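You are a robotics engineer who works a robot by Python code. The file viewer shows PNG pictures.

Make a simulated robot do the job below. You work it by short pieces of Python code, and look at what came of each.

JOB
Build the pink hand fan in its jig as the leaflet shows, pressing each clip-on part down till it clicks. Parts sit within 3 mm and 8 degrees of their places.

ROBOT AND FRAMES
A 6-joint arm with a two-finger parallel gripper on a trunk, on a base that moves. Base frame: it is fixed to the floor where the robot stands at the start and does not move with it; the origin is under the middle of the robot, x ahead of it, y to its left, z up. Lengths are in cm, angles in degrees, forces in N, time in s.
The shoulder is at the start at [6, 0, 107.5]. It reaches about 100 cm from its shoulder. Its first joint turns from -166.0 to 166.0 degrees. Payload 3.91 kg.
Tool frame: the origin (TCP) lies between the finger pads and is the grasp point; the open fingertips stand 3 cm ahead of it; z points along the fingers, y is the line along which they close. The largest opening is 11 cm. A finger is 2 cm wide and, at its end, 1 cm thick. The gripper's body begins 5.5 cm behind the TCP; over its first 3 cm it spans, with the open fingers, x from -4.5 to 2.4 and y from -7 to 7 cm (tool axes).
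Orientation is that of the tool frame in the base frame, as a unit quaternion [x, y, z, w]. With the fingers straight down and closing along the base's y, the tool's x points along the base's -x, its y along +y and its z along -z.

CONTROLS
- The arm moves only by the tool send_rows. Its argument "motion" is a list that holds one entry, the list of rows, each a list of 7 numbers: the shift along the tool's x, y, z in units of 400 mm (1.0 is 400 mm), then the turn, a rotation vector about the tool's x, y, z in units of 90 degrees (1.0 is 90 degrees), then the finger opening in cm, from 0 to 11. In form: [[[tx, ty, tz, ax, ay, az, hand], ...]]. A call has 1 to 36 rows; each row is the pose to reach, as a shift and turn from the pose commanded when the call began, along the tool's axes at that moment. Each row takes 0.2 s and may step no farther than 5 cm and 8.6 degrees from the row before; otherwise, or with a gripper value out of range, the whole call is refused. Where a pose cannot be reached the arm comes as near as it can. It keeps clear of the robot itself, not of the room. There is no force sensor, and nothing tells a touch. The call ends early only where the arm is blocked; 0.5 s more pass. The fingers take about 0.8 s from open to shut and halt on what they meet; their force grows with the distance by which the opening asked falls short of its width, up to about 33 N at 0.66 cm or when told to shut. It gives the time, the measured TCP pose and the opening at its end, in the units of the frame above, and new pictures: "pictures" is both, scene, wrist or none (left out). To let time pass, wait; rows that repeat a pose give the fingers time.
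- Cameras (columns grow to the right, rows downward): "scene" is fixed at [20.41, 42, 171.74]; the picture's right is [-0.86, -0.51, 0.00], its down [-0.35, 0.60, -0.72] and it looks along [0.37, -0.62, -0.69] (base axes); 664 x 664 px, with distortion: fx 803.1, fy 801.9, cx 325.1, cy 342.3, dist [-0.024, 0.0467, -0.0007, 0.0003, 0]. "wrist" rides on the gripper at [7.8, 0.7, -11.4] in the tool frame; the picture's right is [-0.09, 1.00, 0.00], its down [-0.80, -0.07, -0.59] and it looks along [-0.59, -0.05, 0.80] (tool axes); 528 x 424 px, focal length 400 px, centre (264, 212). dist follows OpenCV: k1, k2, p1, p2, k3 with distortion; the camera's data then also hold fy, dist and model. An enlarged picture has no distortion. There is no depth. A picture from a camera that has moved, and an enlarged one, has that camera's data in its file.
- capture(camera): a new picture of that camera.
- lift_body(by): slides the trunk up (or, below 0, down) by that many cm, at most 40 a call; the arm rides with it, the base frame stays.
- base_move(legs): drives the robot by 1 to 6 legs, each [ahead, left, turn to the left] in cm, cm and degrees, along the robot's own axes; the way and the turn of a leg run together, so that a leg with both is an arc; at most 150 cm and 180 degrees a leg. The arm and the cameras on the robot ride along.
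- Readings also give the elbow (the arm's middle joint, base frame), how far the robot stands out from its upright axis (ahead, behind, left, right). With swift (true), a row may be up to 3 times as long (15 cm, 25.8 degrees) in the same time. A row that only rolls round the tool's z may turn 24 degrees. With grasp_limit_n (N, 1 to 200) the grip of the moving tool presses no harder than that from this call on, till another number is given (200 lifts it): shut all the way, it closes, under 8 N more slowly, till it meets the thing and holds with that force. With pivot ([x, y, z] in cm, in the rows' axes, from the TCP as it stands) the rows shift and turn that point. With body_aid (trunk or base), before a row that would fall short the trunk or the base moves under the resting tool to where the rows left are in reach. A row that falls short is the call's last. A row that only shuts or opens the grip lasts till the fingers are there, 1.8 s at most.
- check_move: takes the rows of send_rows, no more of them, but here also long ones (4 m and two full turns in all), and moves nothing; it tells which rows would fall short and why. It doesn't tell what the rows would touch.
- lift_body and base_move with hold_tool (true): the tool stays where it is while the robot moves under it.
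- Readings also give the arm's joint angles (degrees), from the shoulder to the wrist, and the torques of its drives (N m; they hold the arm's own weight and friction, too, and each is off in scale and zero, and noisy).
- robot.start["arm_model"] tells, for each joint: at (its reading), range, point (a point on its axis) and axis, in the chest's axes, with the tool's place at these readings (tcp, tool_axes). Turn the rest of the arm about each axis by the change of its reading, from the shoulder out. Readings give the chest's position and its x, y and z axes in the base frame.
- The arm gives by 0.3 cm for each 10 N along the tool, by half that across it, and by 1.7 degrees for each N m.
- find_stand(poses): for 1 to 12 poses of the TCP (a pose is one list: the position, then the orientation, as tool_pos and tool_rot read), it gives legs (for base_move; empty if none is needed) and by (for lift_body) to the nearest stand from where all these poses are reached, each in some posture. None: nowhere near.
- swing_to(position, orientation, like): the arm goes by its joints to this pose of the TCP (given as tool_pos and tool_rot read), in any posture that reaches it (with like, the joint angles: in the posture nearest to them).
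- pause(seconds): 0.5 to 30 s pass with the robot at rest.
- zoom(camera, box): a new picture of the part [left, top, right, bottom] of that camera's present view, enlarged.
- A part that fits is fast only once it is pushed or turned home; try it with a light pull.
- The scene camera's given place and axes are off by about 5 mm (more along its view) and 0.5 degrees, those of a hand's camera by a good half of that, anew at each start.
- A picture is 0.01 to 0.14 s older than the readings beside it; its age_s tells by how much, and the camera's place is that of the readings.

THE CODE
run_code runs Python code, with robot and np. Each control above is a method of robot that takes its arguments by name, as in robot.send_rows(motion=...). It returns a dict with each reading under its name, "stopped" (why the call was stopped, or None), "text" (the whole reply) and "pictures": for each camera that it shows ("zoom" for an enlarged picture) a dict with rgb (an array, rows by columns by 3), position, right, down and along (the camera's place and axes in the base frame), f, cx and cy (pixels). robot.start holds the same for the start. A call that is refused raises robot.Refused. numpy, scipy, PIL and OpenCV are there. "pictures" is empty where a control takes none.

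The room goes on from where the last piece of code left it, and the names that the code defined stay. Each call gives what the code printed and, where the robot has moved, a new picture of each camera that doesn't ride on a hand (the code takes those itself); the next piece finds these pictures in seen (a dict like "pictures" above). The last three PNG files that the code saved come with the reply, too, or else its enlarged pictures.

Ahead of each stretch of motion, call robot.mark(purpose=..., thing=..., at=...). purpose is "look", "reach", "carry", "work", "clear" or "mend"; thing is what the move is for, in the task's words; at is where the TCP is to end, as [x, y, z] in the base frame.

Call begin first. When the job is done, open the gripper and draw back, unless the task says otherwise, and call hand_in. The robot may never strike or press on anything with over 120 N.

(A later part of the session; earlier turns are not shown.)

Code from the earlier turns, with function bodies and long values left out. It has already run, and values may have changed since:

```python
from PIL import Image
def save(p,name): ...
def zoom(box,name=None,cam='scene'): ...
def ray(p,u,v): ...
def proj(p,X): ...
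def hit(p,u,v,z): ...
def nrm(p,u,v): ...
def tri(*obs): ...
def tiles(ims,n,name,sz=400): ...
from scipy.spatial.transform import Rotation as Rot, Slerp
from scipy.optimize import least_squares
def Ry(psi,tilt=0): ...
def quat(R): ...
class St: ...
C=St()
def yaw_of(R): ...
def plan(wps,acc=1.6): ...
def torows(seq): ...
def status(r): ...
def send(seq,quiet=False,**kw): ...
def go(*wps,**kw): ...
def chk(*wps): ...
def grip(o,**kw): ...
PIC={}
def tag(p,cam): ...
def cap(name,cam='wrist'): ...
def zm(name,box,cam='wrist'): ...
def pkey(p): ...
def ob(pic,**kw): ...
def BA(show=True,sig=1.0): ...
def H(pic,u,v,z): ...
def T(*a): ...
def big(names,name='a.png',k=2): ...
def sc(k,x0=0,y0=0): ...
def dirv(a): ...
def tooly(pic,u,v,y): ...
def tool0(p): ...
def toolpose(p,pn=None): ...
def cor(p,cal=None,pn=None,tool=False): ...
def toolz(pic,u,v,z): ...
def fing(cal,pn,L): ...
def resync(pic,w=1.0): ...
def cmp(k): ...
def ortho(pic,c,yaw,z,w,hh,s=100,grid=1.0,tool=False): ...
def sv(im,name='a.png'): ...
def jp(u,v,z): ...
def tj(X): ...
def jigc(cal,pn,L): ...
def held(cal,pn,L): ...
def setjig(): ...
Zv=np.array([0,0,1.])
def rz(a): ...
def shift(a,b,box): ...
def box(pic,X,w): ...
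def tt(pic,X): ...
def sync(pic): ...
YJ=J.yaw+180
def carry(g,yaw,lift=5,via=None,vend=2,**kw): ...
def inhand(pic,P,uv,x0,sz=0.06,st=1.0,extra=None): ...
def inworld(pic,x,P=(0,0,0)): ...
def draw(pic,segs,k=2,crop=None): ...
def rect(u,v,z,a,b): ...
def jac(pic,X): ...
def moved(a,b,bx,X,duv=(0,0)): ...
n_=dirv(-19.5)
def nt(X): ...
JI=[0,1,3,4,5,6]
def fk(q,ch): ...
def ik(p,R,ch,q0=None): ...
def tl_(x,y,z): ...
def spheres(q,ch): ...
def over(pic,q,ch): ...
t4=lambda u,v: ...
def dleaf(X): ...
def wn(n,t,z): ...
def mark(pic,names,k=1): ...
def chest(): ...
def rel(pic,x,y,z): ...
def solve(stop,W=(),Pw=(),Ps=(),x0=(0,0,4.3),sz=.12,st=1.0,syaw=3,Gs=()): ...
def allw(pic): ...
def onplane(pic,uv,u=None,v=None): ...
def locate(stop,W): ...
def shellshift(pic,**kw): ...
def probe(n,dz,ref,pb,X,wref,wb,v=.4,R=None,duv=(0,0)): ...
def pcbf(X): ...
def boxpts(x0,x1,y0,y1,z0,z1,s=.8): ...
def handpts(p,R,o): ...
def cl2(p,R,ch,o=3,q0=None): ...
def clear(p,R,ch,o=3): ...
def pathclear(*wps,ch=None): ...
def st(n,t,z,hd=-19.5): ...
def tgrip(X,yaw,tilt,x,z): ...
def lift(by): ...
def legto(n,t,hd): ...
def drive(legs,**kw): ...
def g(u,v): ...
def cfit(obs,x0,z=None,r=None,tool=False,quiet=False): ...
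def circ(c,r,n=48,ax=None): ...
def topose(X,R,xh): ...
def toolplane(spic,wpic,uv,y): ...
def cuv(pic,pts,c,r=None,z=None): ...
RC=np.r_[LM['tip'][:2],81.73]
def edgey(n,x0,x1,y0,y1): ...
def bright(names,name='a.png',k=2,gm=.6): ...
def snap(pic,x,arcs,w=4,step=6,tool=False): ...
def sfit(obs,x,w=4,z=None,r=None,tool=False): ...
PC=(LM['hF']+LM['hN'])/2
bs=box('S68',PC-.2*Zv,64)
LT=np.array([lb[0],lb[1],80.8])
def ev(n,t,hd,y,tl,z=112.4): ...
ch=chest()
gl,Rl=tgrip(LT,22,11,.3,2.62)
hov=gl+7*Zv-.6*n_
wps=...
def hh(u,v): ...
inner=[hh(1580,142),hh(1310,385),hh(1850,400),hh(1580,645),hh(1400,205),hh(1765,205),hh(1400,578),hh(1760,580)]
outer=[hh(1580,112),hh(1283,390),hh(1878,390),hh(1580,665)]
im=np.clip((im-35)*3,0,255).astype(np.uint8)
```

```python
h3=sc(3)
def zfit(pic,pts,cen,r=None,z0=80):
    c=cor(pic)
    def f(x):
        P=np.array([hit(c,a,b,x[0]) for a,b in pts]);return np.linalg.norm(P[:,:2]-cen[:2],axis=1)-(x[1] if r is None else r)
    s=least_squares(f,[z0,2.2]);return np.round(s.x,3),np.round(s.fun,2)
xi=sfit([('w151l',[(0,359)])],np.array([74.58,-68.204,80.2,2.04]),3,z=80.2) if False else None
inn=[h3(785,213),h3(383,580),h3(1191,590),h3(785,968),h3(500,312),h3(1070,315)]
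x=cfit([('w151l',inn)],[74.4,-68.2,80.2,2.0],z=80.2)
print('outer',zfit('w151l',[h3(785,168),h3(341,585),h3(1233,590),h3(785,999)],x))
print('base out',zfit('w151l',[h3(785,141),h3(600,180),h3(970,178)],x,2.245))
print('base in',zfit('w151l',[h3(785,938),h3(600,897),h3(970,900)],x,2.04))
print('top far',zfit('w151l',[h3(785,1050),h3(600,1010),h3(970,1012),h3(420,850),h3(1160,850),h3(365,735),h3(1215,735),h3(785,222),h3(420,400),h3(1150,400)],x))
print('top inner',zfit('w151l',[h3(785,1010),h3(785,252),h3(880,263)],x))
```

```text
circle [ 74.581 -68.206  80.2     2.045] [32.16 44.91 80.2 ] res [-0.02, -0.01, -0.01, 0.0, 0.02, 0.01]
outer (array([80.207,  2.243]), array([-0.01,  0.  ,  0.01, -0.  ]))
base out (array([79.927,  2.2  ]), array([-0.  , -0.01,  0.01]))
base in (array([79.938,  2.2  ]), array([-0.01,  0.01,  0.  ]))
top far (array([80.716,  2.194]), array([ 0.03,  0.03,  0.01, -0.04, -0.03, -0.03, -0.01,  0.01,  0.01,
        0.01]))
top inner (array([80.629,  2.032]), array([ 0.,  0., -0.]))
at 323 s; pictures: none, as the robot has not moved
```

```python
LT=np.array([74.58,-68.205,80.72])
gl,Rl=tgrip(LT,22,11,.35,2.66)
off=np.array([0,.34,0])
go(dict(p=gl+off+1.7*Zv,R=Rl,o=5.8,v=2))
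cap('w152');zm('w152l',box('w152',LT,220));cap('s152','scene')
im=PIC['w152l']['rgb'].astype(float);im=np.clip((im-25)*2.5,0,255).astype(np.uint8);Image.fromarray(im).resize((1584,1272),Image.BICUBIC).save('a.png')
zm('s152z',[300,40,560,300],'scene');big(['w152','s152z'],'b.png',1)
```

```text
t 324.3 pos [74.55, -68.19, 85.11] err [ 0.12 -0.26  0.01] yaw 22.01 roterr [-0.06  0.11  0.01] open 5.87 stop None 
  j [16.4, 77.1, 0.0, 38.9, 10.8, 58.5, -63.3] tq [0.92, -22.4, 0.41, -5.32, -0.6, -0.23, -0.09] trunk [12.21, -21.02, 112.39]
at 324 s; pictures: scene, a.png, b.png
```

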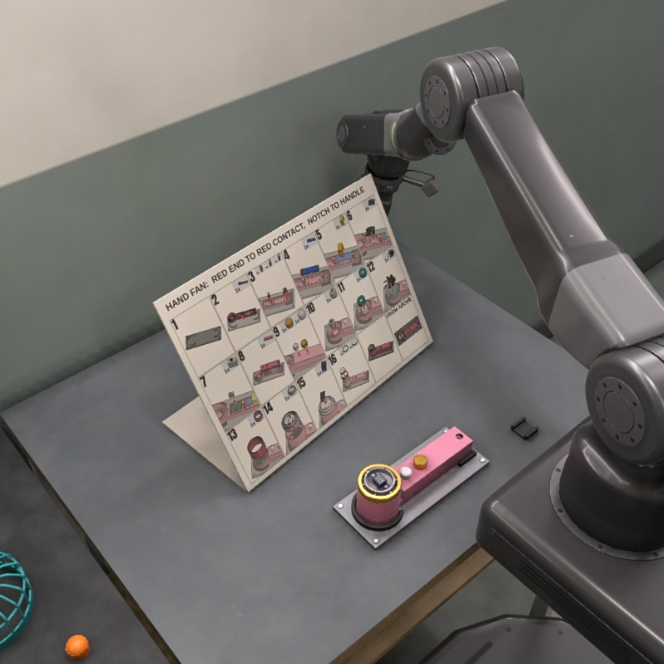

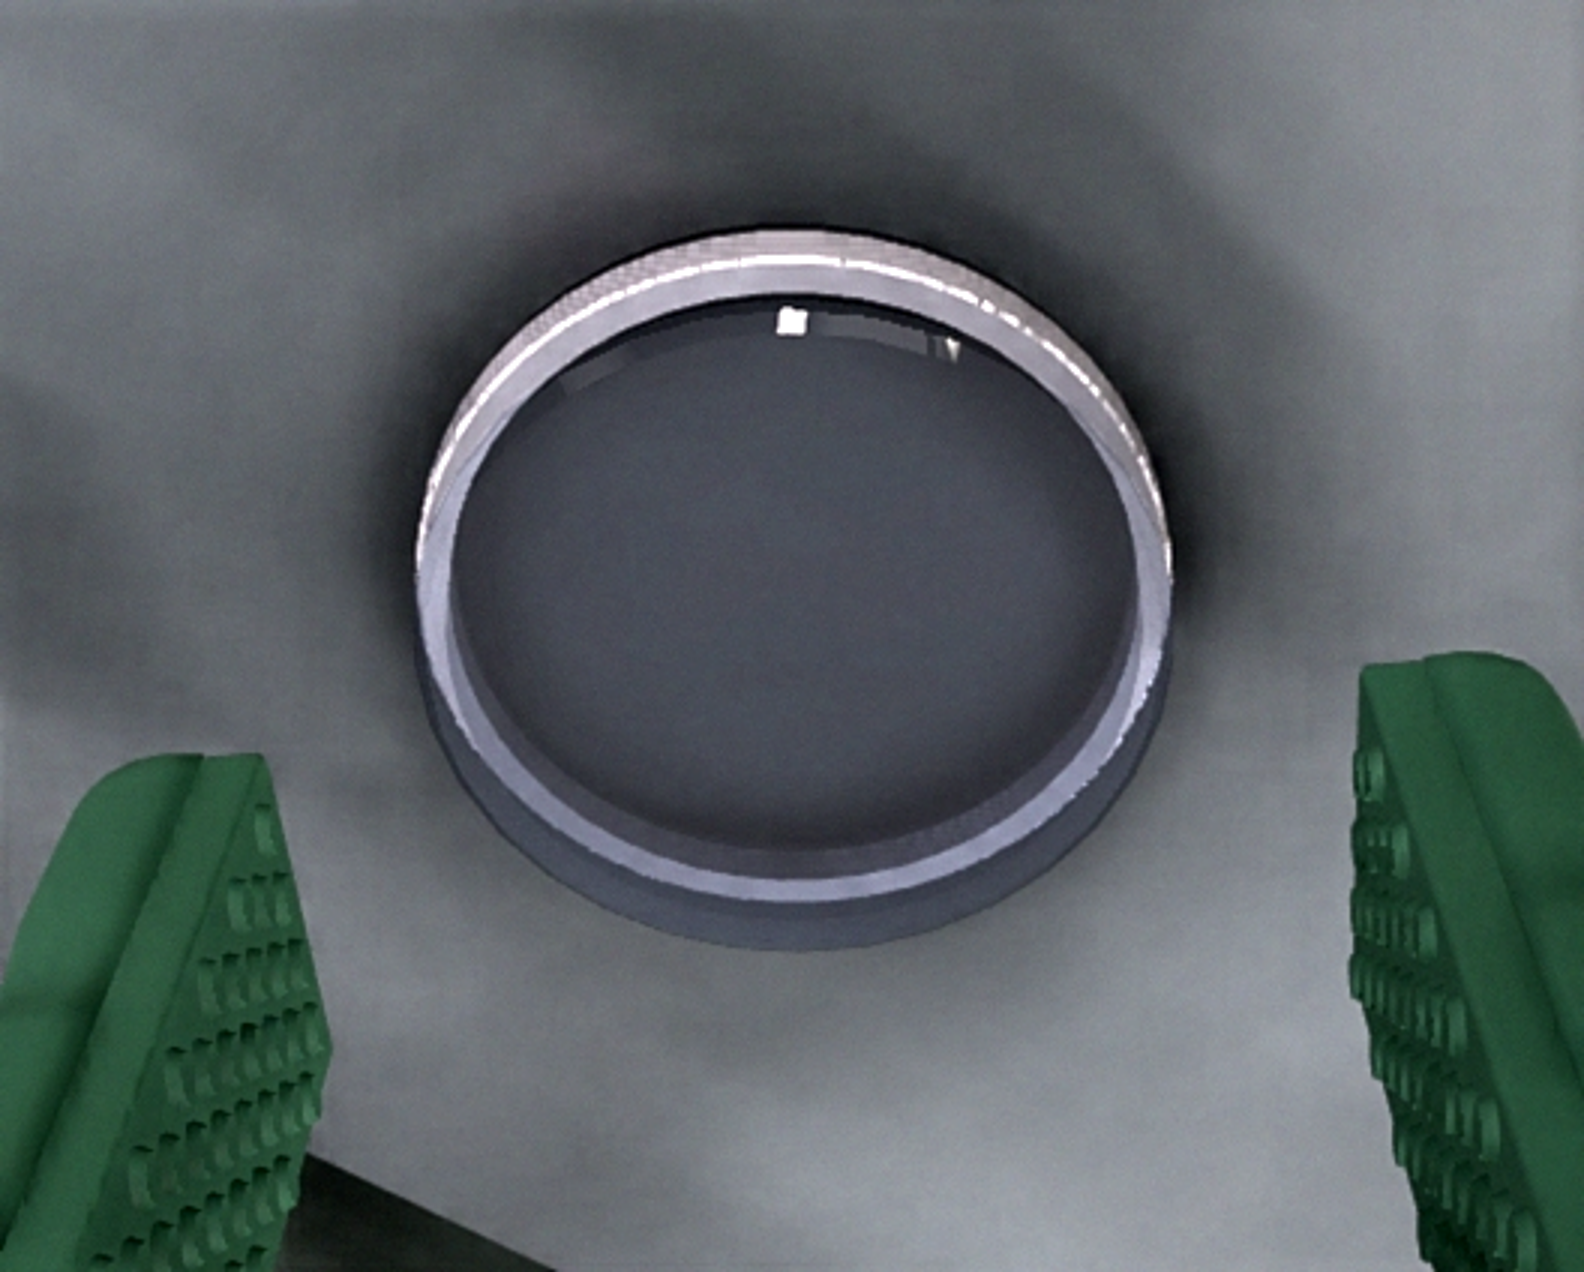

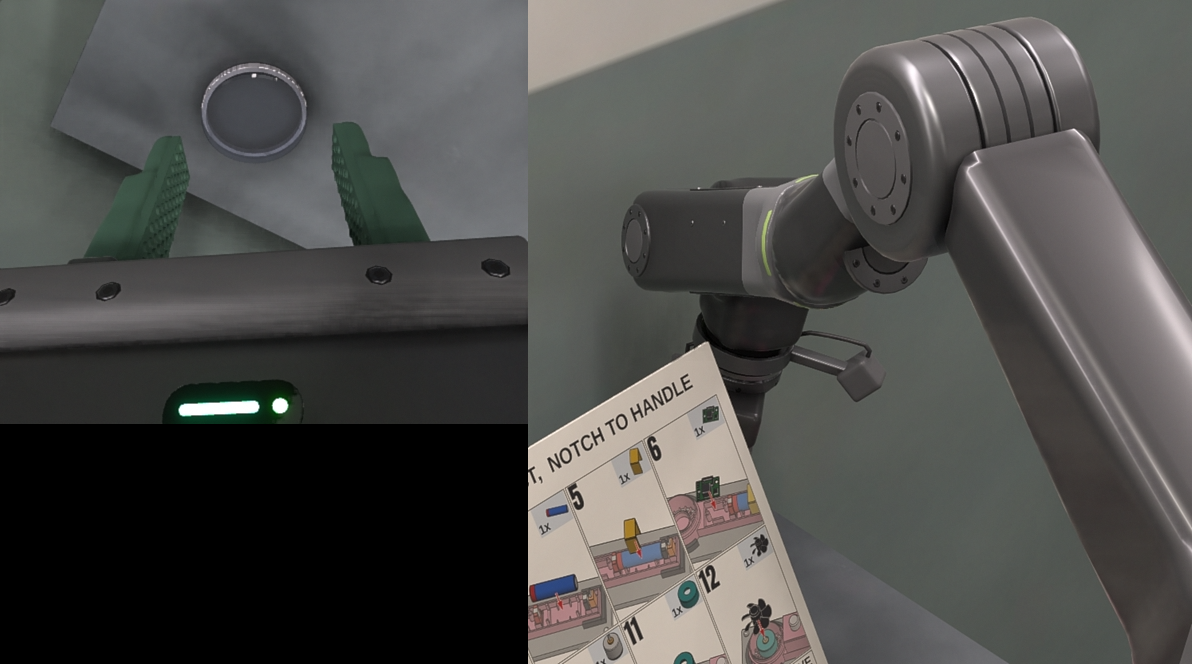

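```python
inn2=[h3(790,293),h3(449,600),h3(1138,600),h3(795,879),h3(560,367),h3(1020,368)]
out2=[h3(790,256),h3(417,570),h3(1171,570),h3(795,902)]
out1=[h3(785,168),h3(341,585),h3(1233,590),h3(785,999)]
x=cfit([('w151l',inn),('w152l',inn2)],[74.5,-68.2,80.2,2.04])
x=cfit([('w151l',out1),('w152l',out2)],[74.5,-68.2,80.2,2.24])
for z in (80.0,80.2,80.4,80.6):
    a=cfit([('w151l',out1)],[74.5,-68.2,z,2.24],z=z,quiet=True);b=cfit([('w152l',out2)],[74.5,-68.2,z,2.24],z=z,quiet=True);print(np.round(a,3),np.round(b,3))
x=cfit([('w152l',out2)],x,z=x[2])
print('base out',zfit('w152l',[h3(790,228),h3(600,272),h3(980,270)],x,x[3]))
print('top far',zfit('w152l',[h3(795,951),h3(600,908),h3(990,908),h3(465,785),h3(1125,785),h3(425,690),h3(1163,690),h3(790,308)],x))
print('top inner',zfit('w152l',[h3(795,915),h3(790,334),h3(930,358),h3(565,400)],x))
```

```text
circle [ 74.063 -68.37   81.217   1.923] [32.49 44.48 81.22] res [0.0, -0.0, 0.03, 0.02, 0.03, 0.04, -0.02, 0.0, -0.02, -0.02, -0.0, -0.03]
circle [ 74.175 -68.333  81.014   2.136] [32.42 44.57 81.01] res [0.02, 0.01, 0.03, 0.0, -0.02, -0.01, -0.03, -0.01]
[ 74.687 -68.173  80.      2.266] [ 74.842 -68.149  80.      2.275]
[ 74.584 -68.203  80.2     2.244] [ 74.713 -68.187  80.2     2.245]
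[ 74.48  -68.233  80.4     2.221] [ 74.583 -68.224  80.4     2.214]
[ 74.377 -68.262  80.6     2.199] [ 74.454 -68.262  80.6     2.184]
circle [ 74.186 -68.34   81.014   2.121] [32.42 44.58 81.01] res [-0.0, 0.0, 0.0, -0.0]
base out (array([80.707,  2.2  ]), array([-0.01,  0.  ,  0.  ]))
top far (array([81.516,  2.086]), array([ 0.  ,  0.02,  0.01, -0.01, -0.01, -0.02, -0.02,  0.02]))
top inner (array([81.394,  1.909]), array([-0.  , -0.01, -0.01,  0.02]))
at 324 s; pictures: none, as the robot has not moved
```

```python
x=cfit([('w152l',out2)],[74.7,-68.2,80.2,2.24],z=80.2)
LT=np.array([x[0],x[1],80.71]);print(tt('w152l',LT))
gl,Rl=tgrip(LT,22,11,.3,2.6);tp,tR=toolpose('w152l');print(gl,gl-tp)
tgt=C.p+(gl-tp);print(tgt,clear(gl,Rl,chest(),5.6))
robot.mark(purpose='reach',thing='clear lens',at=[float(x) for x in gl])
go(dict(p=tgt,o=5.3,v=1.0))
cap('w153');zm('w153l',box('w153',LT,220));zm('s153z',[300,40,560,300],'scene')
im=PIC['w153l']['rgb'].astype(float);im=np.clip((im-25)*2.5,0,255).astype(np.uint8);Image.fromarray(im).resize((1584,1272),Image.BICUBIC).save('a.png')
print(shift('s152z','s153z',(20,380,170,500)))
```

```text
circle [ 74.713 -68.187  80.2     2.245] [32.1  45.03 80.2 ] res [-0.0, 0.0, 0.0, -0.0]
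[ 0.627 -0.112  4.36 ]
[ 74.52568174 -68.26226926  83.31947338] [ 0.04513038 -0.1007126  -1.79021997]
[ 74.47308854 -68.0271415   83.30769148] err 0.0 j3 38 j5 57 j6 -64 arm 1.8 hand 12.3 wall 1.1
t 325.4 pos [74.46, -68.09, 83.26] err [-0.01 -0.06 -0.05] yaw 22.02 roterr [0.03 0.25 0.02] open 5.29 stop None 
  j [16.4, 78.9, 0.0, 38.2, 11.0, 57.5, -63.5] tq [0.23, -22.29, 0.59, -4.81, -0.57, -0.02, 0.03] trunk [12.2, -21.02, 112.39]
[-0. -0.  1.]
at 325 s; pictures: scene, a.png
```

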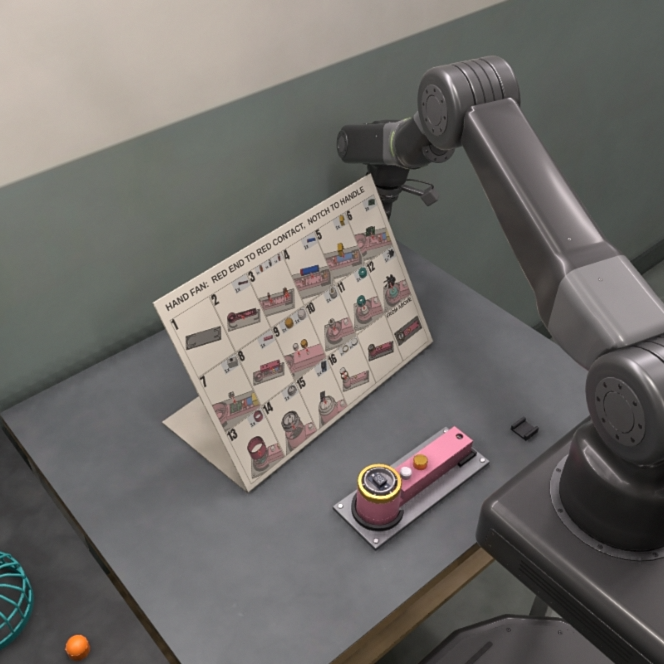

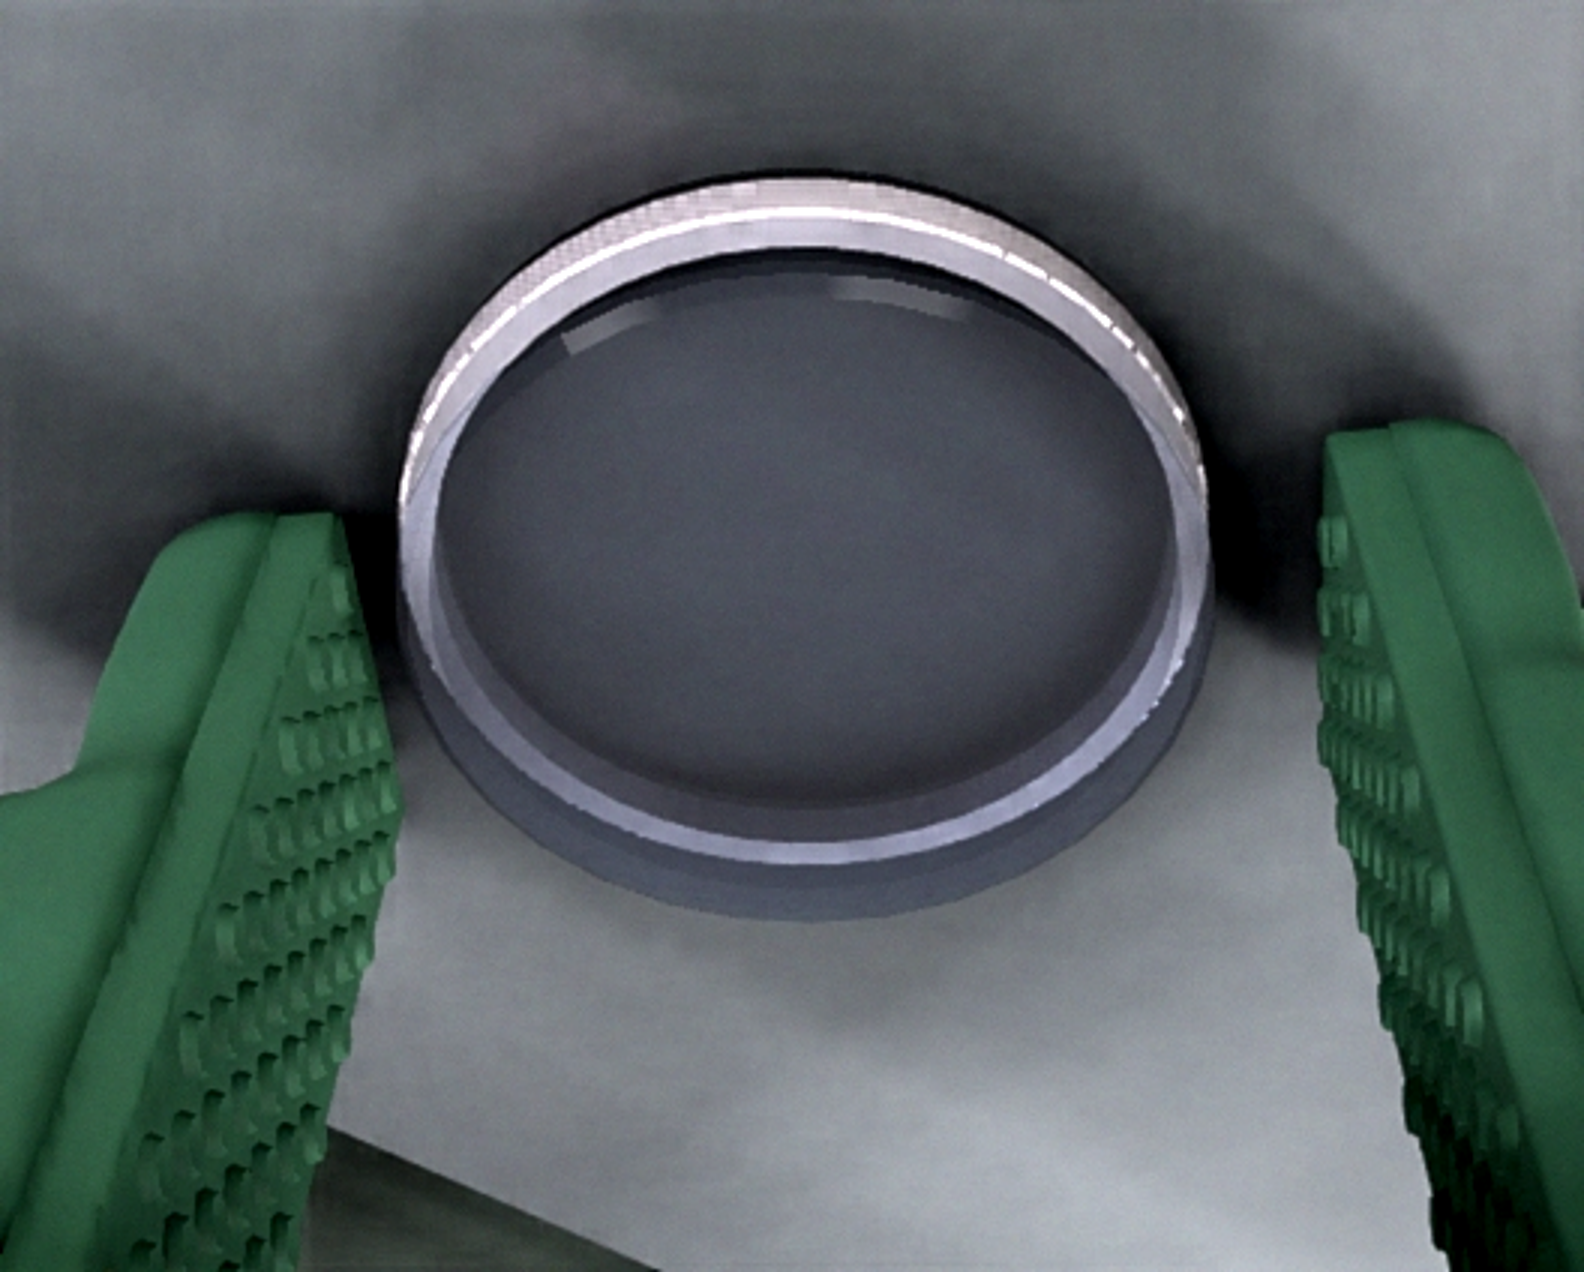

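```python
out3=[h3(800,206),h3(399,530),h3(1209,530),h3(805,864),h3(520,303),h3(1070,291)]
for z in (80.1,80.2,80.3,80.4):
    x=cfit([('w153l',out3)],[74.7,-68.2,z,2.24],z=z);print(tt('w153l',x[:3]))
x=cfit([('w153l',out3)],[74.7,-68.2,80.2,2.24],r=2.245)
print('base out',zfit('w153l',[h3(800,175),h3(600,221),h3(1000,217)],x,x[3]))
print('top far',zfit('w153l',[h3(805,921),h3(600,880),h3(1010,880),h3(455,752),h3(1160,752),h3(800,272)],x))
print('top inner',zfit('w153l',[h3(805,888),h3(835,298),h3(965,320),h3(570,356)],x))
print(toolpose('w153l')[0])
```

```text
circle [ 74.717 -68.118  80.1     2.257] [32.03 45.01 80.1 ] res [0.02, -0.0, -0.0, 0.0, -0.01, -0.0]
[ 0.291 -0.182  3.152]
circle [ 74.643 -68.139  80.2     2.24 ] [32.08 44.94 80.2 ] res [0.02, -0.0, -0.0, 0.0, -0.01, -0.0]
[ 0.347 -0.174  3.039]
circle [ 74.568 -68.161  80.3     2.223] [32.12 44.88 80.3 ] res [0.02, -0.0, -0.0, 0.0, -0.01, -0.0]
[ 0.404 -0.166  2.926]
circle [ 74.494 -68.182  80.4     2.205] [32.17 44.82 80.4 ] res [0.02, -0.0, -0.0, 0.0, -0.01, -0.0]
[ 0.461 -0.157  2.814]
circle [ 74.664 -68.133  80.172   2.245] [32.07 44.96 80.17] res [0.02, -0.0, -0.0, 0.0, -0.01, -0.0]
base out (array([79.854,  2.2  ]), array([ 0.  , -0.01,  0.  ]))
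top far (array([80.709,  2.207]), array([ 0.  ,  0.03,  0.02, -0.04, -0.02,  0.02]))
top inner (array([80.605,  2.037]), array([-0.  , -0.02,  0.01,  0.01]))
[ 74.36748279 -68.0696966   83.25044923]
at 325 s; pictures: none, as the robot has not moved
```

```python
p1=C.p+C.R@np.array([0,-.12,0])+.06*Zv
send([(p1,C.R,4.9),(p1,C.R,4.4)],quiet=True);grip(3.4)
zm('w154l',box('w153',LT,220));bw=box('w153',LT,220)
def show(n,name='a.png',o=25,gn=2.5,k=3):
    im=PIC[n]['rgb'].astype(float);im=np.clip((im-o)*gn,0,255).astype(np.uint8);Image.fromarray(im).resize((im.shape[1]*k,im.shape[0]*k),Image.BICUBIC).save(name)
show('w154l')
```

```text
t 326.8 pos [74.49, -68.3, 83.38] err [-0.03 -0.16  0.01] yaw 22.00 roterr [-0.15 -0.02 -0.  ] open 4.34 stop None 
  j [16.5, 78.8, 0.0, 38.3, 10.8, 57.3, -63.6] tq [0.33, -21.86, -0.52, -5.5, -0.66, -0.03, -0.01] trunk [12.2, -21.02, 112.39]
at 327 s; pictures: scene, a.png
```

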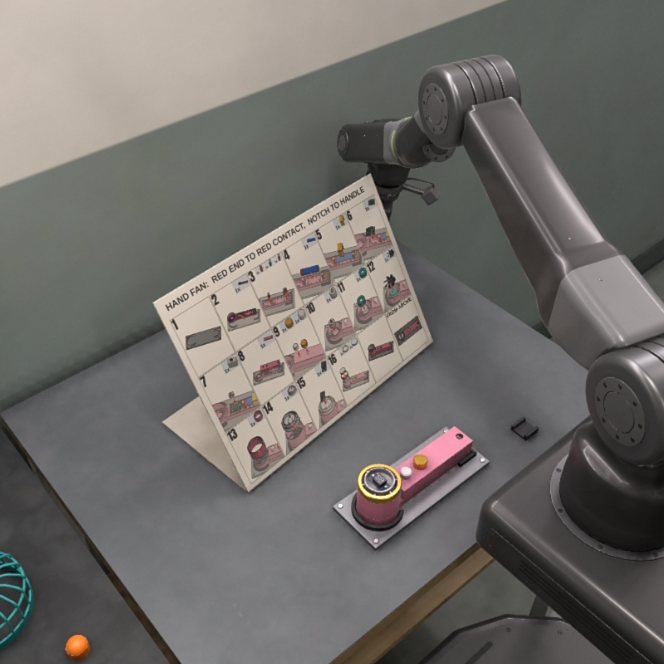

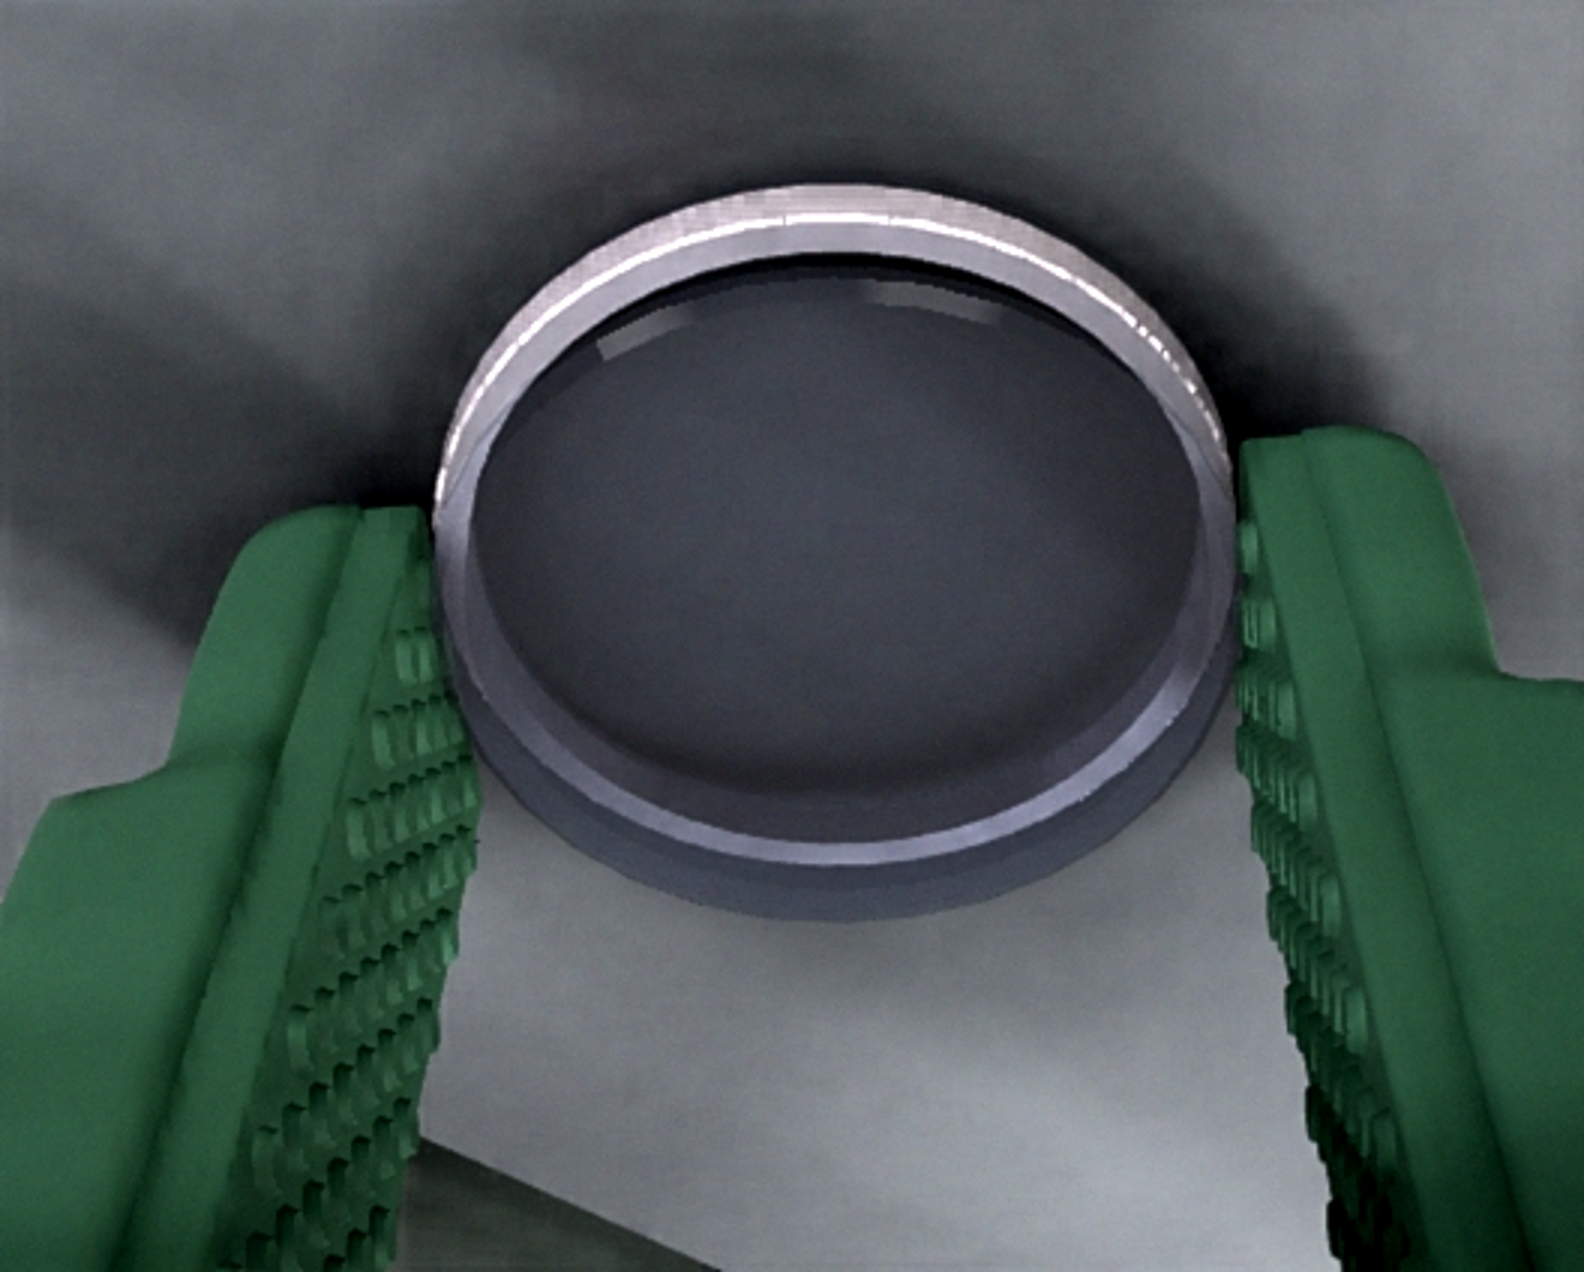

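```python
def lensfit(pic,obs,x0=(.35,0,3.05,0,0),tilt=11):
    c=cor(pic,tool=True);up0=Ry(0,tilt).T@Zv
    def frame(x):
        up=Rot.from_rotvec(np.radians([x[3],x[4],0])).apply(up0);e1=np.cross([0,1,0],up);e1/=np.linalg.norm(e1);return up,e1,np.cross(up,e1)
    def f(x):
        up,e1,e2=frame(x);out=[];a=np.radians(np.arange(0,360,.25))
        for (hh_,r_),pts in obs:
            P=proj(c,np.array(x[:3])+hh_*up+r_*(np.cos(a)[:,None]*e1+np.sin(a)[:,None]*e2));cen=P.mean(0)
            for q in pts:
                d=np.linalg.norm(P-q,axis=1);i=d.argmin();t=P[(i+1)%len(P)]-P[i-1];t/=np.linalg.norm(t);out.append((q-P[i])@np.array([t[1],-t[0]]))
        return np.array(out)
    s=least_squares(f,np.array(x0,float),diff_step=1e-3,x_scale=[1,1,1,10,10],loss='soft_l1');print('lens',np.round(s.x,3),'res',np.round(s.fun,1).tolist());return s.x,frame(s.x)[0]
o3=[((0,2.245),[h3(800,206),h3(399,530),h3(1209,530),h3(805,864)]),((0,2.045),[h3(800,246),h3(436,530),h3(1175,530),h3(805,842)]),((-.3,2.245),[h3(800,175),h3(600,221),h3(1000,217)]),((.53,2.2),[h3(805,921),h3(600,880),h3(1010,880),h3(455,752),h3(1160,752)])]
lensfit('w153l',o3,(.35,-.1,3.05,.1,.1))
o4=[((0,2.245),[h3(835,212),h3(433,530),h3(1236,530),h3(835,865)]),((0,2.045),[h3(835,252),h3(470,530),h3(1202,530),h3(835,843)]),((-.3,2.245),[h3(835,181),h3(640,226),h3(1030,222)]),((.53,2.2),[h3(840,922),h3(635,881),h3(1045,880),h3(490,756),h3(1192,752)])]
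xl,upl=lensfit('w154l',o4,(.35,.01,3.05,.1,.1))
XJ=jp(-6.76,.01,87.2)
for cz in (112.4,104.4):
    ch2=chest();ch2=[11.88,-20.78,cz,ch2[3]]
    for yaw in (-20,0,22,35,50,70):
        R=Ry(yaw,11);print(cz,yaw,clear(topose(XJ,R,xl[:3]),R,ch2,4.4))
```

```text
lens [ 0.327 -0.173  3.078  0.579 -0.721] res [-0.2, -0.2, 0.4, 0.7, 1.2, -0.2, -0.4, -0.0, -0.2, -0.1, -0.2, -0.1, -1.1, -1.0, 1.7, 0.6]
lens [ 0.244 -0.011  3.172  0.044 -0.819] res [-0.4, -0.3, 0.8, 0.8, 1.2, -0.2, 0.0, 0.1, -0.4, 0.4, -0.6, -0.1, -0.7, -1.4, 1.7, 0.0]
112.4 -20 err 0.5 j3 135 j5 10 j6 172 arm 23.0 hand 15.6 wall 45.0
112.4 0 err 1.3 j3 128 j5 -5 j6 -2 arm 23.0 hand 15.3 wall 47.2
112.4 22 err 0.0 j3 128 j5 -2 j6 -18 arm 22.7 hand 14.5 wall 45.9
112.4 35 err 0.0 j3 124 j5 4 j6 -55 arm 22.3 hand 14.1 wall 45.0
112.4 50 err 0.0 j3 123 j5 8 j6 -75 arm 21.7 hand 13.9 wall 44.3
112.4 70 err 0.0 j3 121 j5 13 j6 -94 arm 20.9 hand 14.0 wall 44.2
104.4 -20 err 0.0 j3 135 j5 14 j6 87 arm 23.1 hand 15.6 wall 47.7
104.4 0 err 0.0 j3 135 j5 10 j6 59 arm 23.1 hand 15.3 wall 47.2
104.4 22 err 0.0 j3 131 j5 12 j6 9 arm 22.7 hand 14.5 wall 45.9
104.4 35 err 0.0 j3 129 j5 15 j6 -18 arm 22.3 hand 14.1 wall 45.0
104.4 50 err 0.0 j3 126 j5 19 j6 -43 arm 21.7 hand 13.9 wall 44.3
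104.4 70 err 0.0 j3 124 j5 25 j6 -70 arm 20.9 hand 14.0 wall 44.2
at 327 s; pictures: none, as the robot has not moved
```

```python
xlens=xl[:3].copy();Rj=Ry(YJ,11)
pH=topose(jp(-6.76,.01,88.4),Rj,xlens);print(pH,nt(pH))
pA=C.p+3*Zv-.3*n_
wps=[dict(p=pA,v=1.5,r=2),dict(p=wn(88,-42,97),R=Ry(22,11),r=6),dict(p=wn(68,-41,101),R=Ry(30,8),r=12),dict(p=pH+8*Zv,R=Rj)]
pathclear(*wps);chk(*wps)
q=np.array(C.last['joint angles'])[JI]
for p,R,o in plan(wps):
    q,*v=cl2(p,R,chest(),o,q);print(nt(p),np.round(q,0),np.round(v,1))
```

```text
[ 45.64663322 -16.5683844   91.55982523] [48.6 -0.4 91.6]
rows 21 ikerr 0.00 arm 2.3@0 hand 7.0@5 wall 1.3 qmin [-39.  23.  39.  10.  27. -85.] qmax [ 23.  78. 124.  19.  61. -63.]
every row is in reach
[ 92.9 -39.4  84.3] [ 16.  78.  39.  11.  58. -64.] [ 0.   2.3 11.8  1.3]
[ 92.7 -39.4  85.8] [ 16.  76.  40.  11.  58. -63.] [ 0.   3.3 11.2  1.5]
[ 92.2 -39.6  87.4] [ 17.  74.  42.  11.  59. -64.] [ 0.   4.4 10.5  2. ]
[ 91.  -40.3  90.2] [ 18.  71.  45.  11.  59. -64.] [0.  6.6 9.2 3.2]
[ 89.  -41.2  94. ] [ 19.  66.  49.  11.  61. -65.] [0.  9.7 8.  5.1]
[ 85.7 -41.7  96.9] [ 20.  60.  55.  11.  60. -68.] [ 0.  11.1  7.   8.4]
[ 81.5 -41.7  98.3] [ 21.  55.  64.  11.  58. -71.] [ 0.  11.4  7.2 12.4]
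[ 77.1 -41.4  99.2] [ 23.  50.  72.  11.  55. -74.] [ 0.  12.6  8.8 16.7]
[ 72.8 -40.5  99.9] [ 23.  46.  80.  10.  52. -77.] [ 0.  14.   9.1 20.8]
[ 68.9 -38.3 100.4] [ 22.  41.  88.  10.  49. -79.] [ 0.  15.2  9.8 24.5]
[ 65.8 -35.1 100.7] [ 20.  37.  95.  11.  47. -83.] [ 0.  16.1  9.3 27.4]
[ 63.4 -31.3 100.7] [ 17.  34. 101.  12.  44. -85.] [ 0.  16.9  9.4 29.6]
[ 61.4 -27.3 100.5] [ 12.  32. 106.  13.  41. -85.] [ 0.  18.  10.6 31.4]
[ 59.5 -23.2 100.4] [  7.  29. 111.  14.  39. -85.] [ 0.  19.1 11.8 33.3]
[ 57.6 -19.2 100.2] [  0.  27. 115.  16.  36. -84.] [ 0.  20.2 13.  35.1]
[ 55.6 -15.1 100.1] [ -7.  26. 118.  17.  34. -82.] [ 0.  21.4 14.3 37. ]
[ 53.7 -11.1  99.9] [-15.  24. 121.  18.  32. -79.] [ 0.  22.5 15.5 39. ]
[51.8 -7.1 99.8] [-24.  24. 123.  19.  30. -75.] [ 0.  23.6 16.8 40.9]
[50.  -3.4 99.7] [-32.  23. 124.  19.  28. -71.] [ 0.  24.6 18.  42.7]
[48.9 -1.2 99.6] [-37.  23. 124.  19.  27. -68.] [ 0.  25.2 18.7 43.8]
[48.6 -0.4 99.6] [-39.  24. 124.  19.  27. -67.] [ 0.  25.4 19.  44.2]
at 327 s; pictures: scene
```

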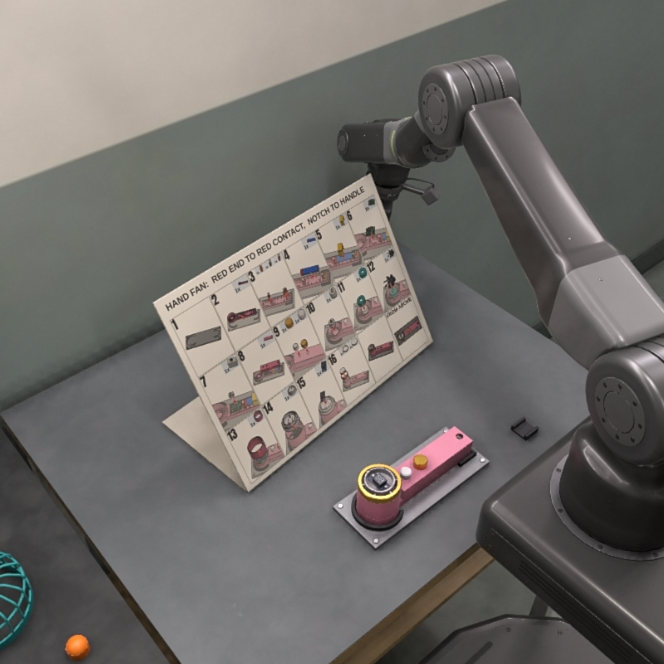

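```python
robot.mark(purpose='carry',thing='clear lens',at=[float(x) for x in pH-1.1*Zv])
go(*wps)
zm('w155l',bw);cap('w155');print(shift('w154l','w155l',(200,55,360,90)));big(['w155','w155l'],'a.png',1)
```

```text
t 332.2 pos [45.79, -16.77, 99.54] err [ 0.14 -0.2  -0.02] yaw 69.62 roterr [ 0.37 -0.07 -0.15] open 4.34 stop None 
  j [-37.6, 23.7, 0.0, 123.5, 19.8, 27.1, -68.9] tq [-0.22, -8.18, 0.32, -1.83, -0.43, -0.1, 0.02] trunk [12.02, -20.71, 112.38]
[-0.25  0.01  0.9 ]
at 332 s; pictures: scene, a.png
```

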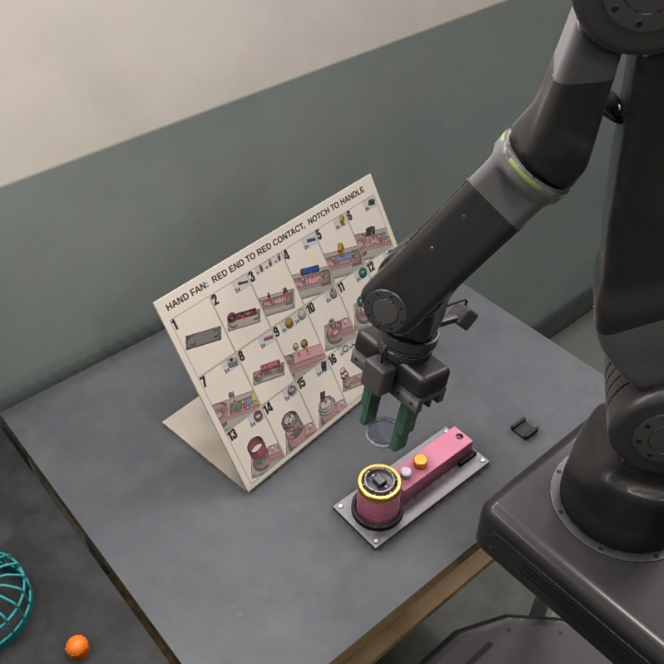

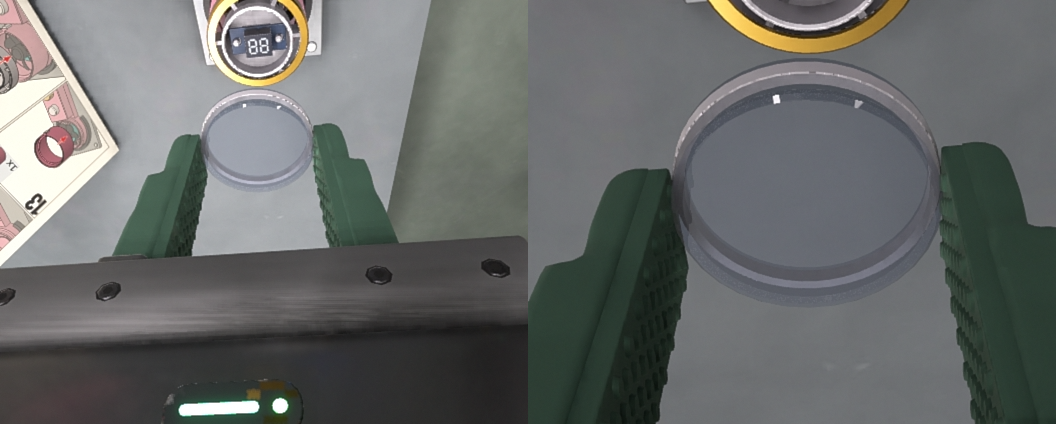

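```python
zm('w155h',box('w155',jp(-6.76,0,87),140));big(['w155h'],'a.png',3)
print(bs,PC,RC);zm('s155',bs,'scene')
xr=sfit([('w155h',[(0,359)])],np.r_[jp(-6.76,.01,87.24),2.0],6,z=87.24)
```

```text
[347, 449, 411, 513] [ 45.795 -16.22   86.97 ] [ 45.69 -16.19  81.73]
circle [ 45.823 -16.186  87.24    1.993] [-6.810e+00  3.000e-02  8.724e+01] n 60 mad 0.001
at 332 s; pictures: a.png
```

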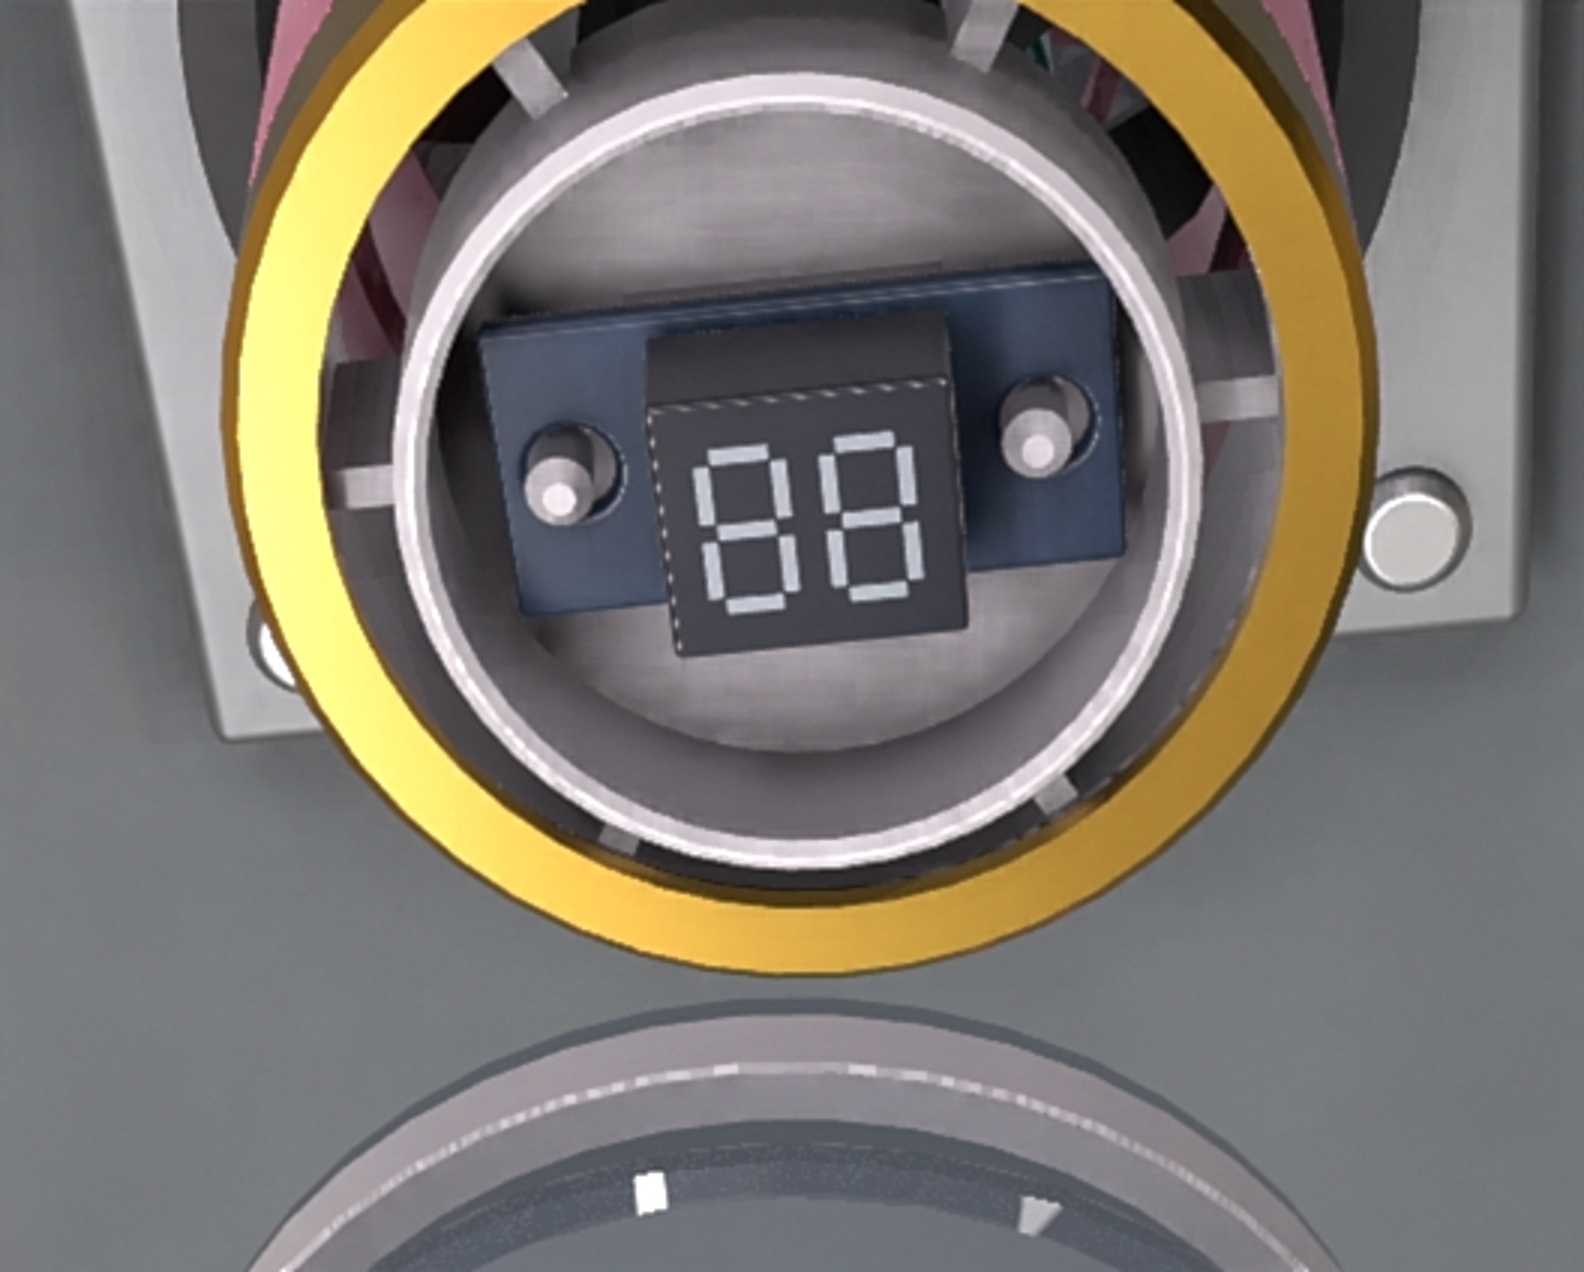

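View /workdir/runs/start0/a.png

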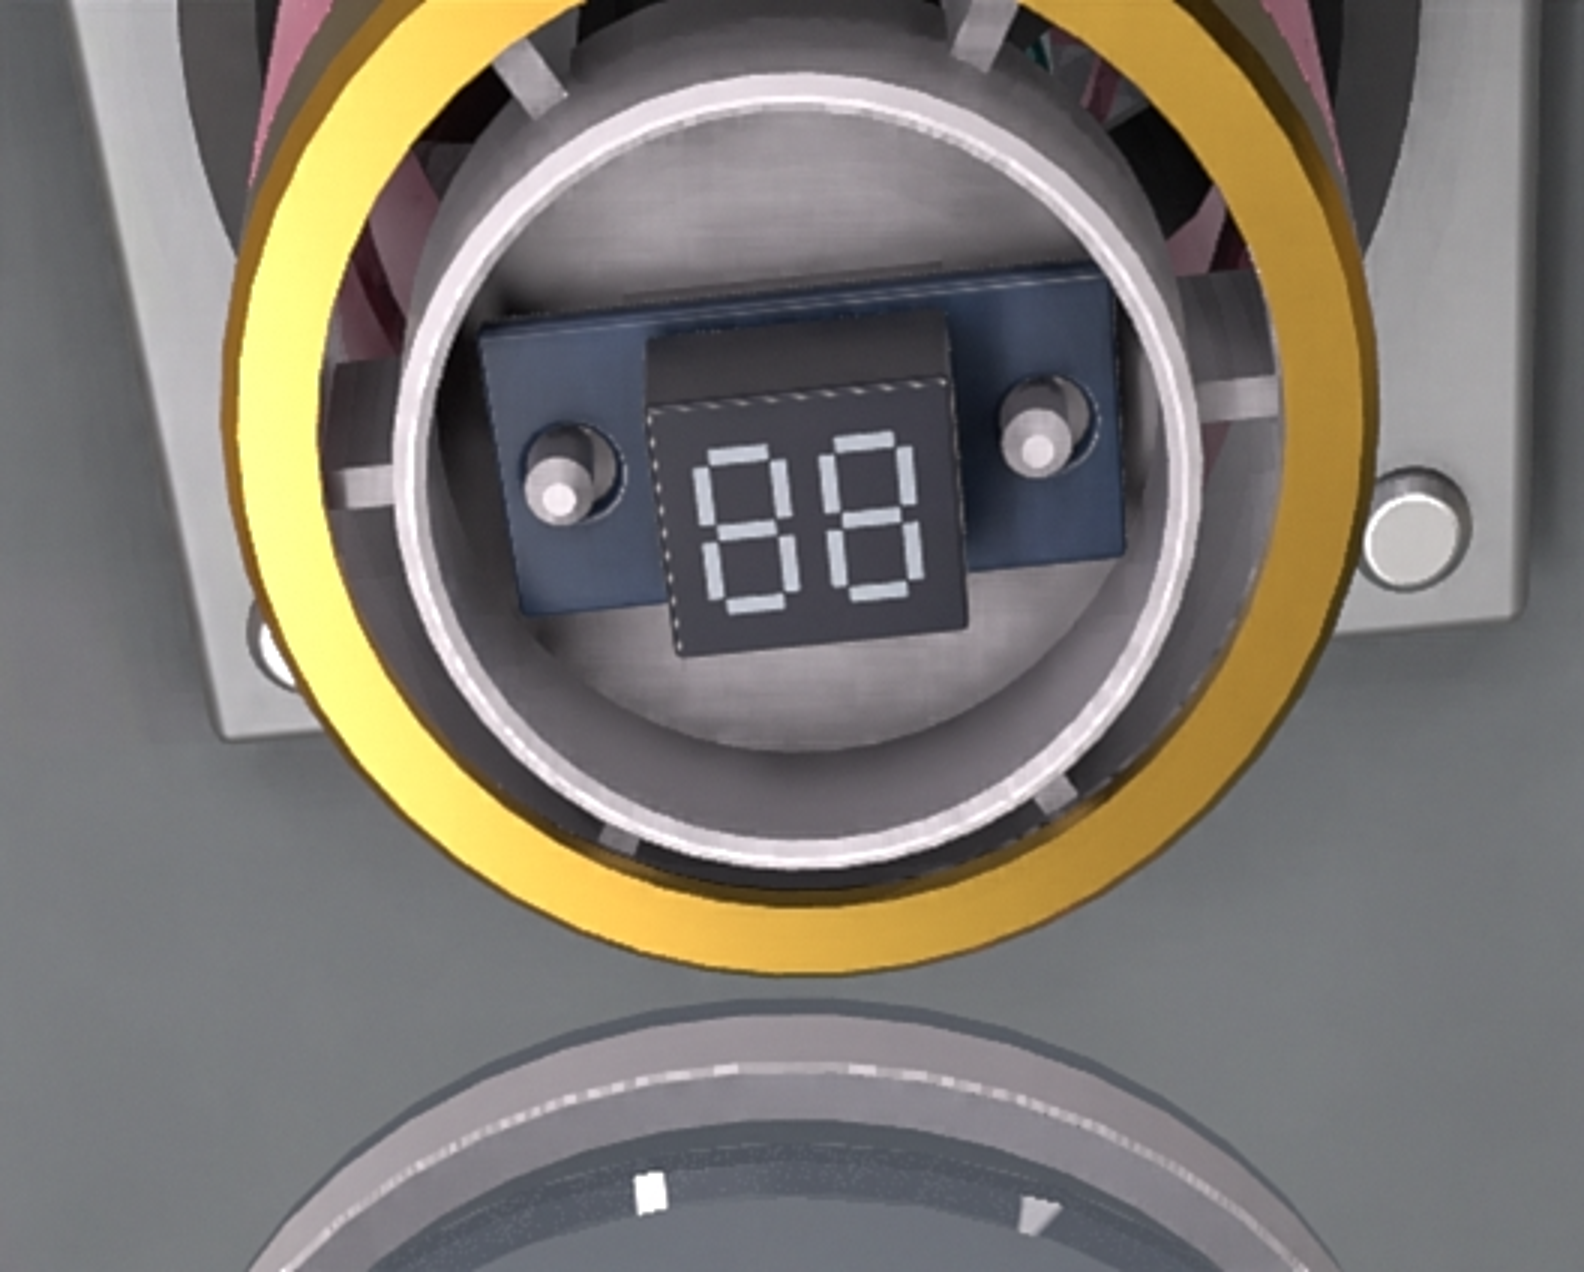

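```python
p_before=C.p.copy();lift(-8);C.p=p_before-8*Zv
bw2=box('w155l' if False else 'w154l',LT,1) if False else [bw[0]+20,bw[1]-25,bw[2]-20,bw[1]-25+145]
zm('w156l',bw);zm('w156h',bw2);zm('s156',bs,'scene');big(['w156h'],'a.png',3);big(['s156'],'b.png',1)
```

```text
t 333.7 pos [45.82, -16.74, 91.44] err [ 0.17 -0.17 -0.17] yaw 69.61 roterr [ 0.27 -0.13 -0.16] open 4.34 stop None 
  j [-37.7, 23.7, 0.0, 123.6, 19.7, 27.0, -68.7] tq [0.45, -7.89, 0.28, -1.27, -0.2, -0.13, -0.15] trunk [12.15, -20.83, 104.43]
at 334 s; pictures: scene, a.png, b.png
```

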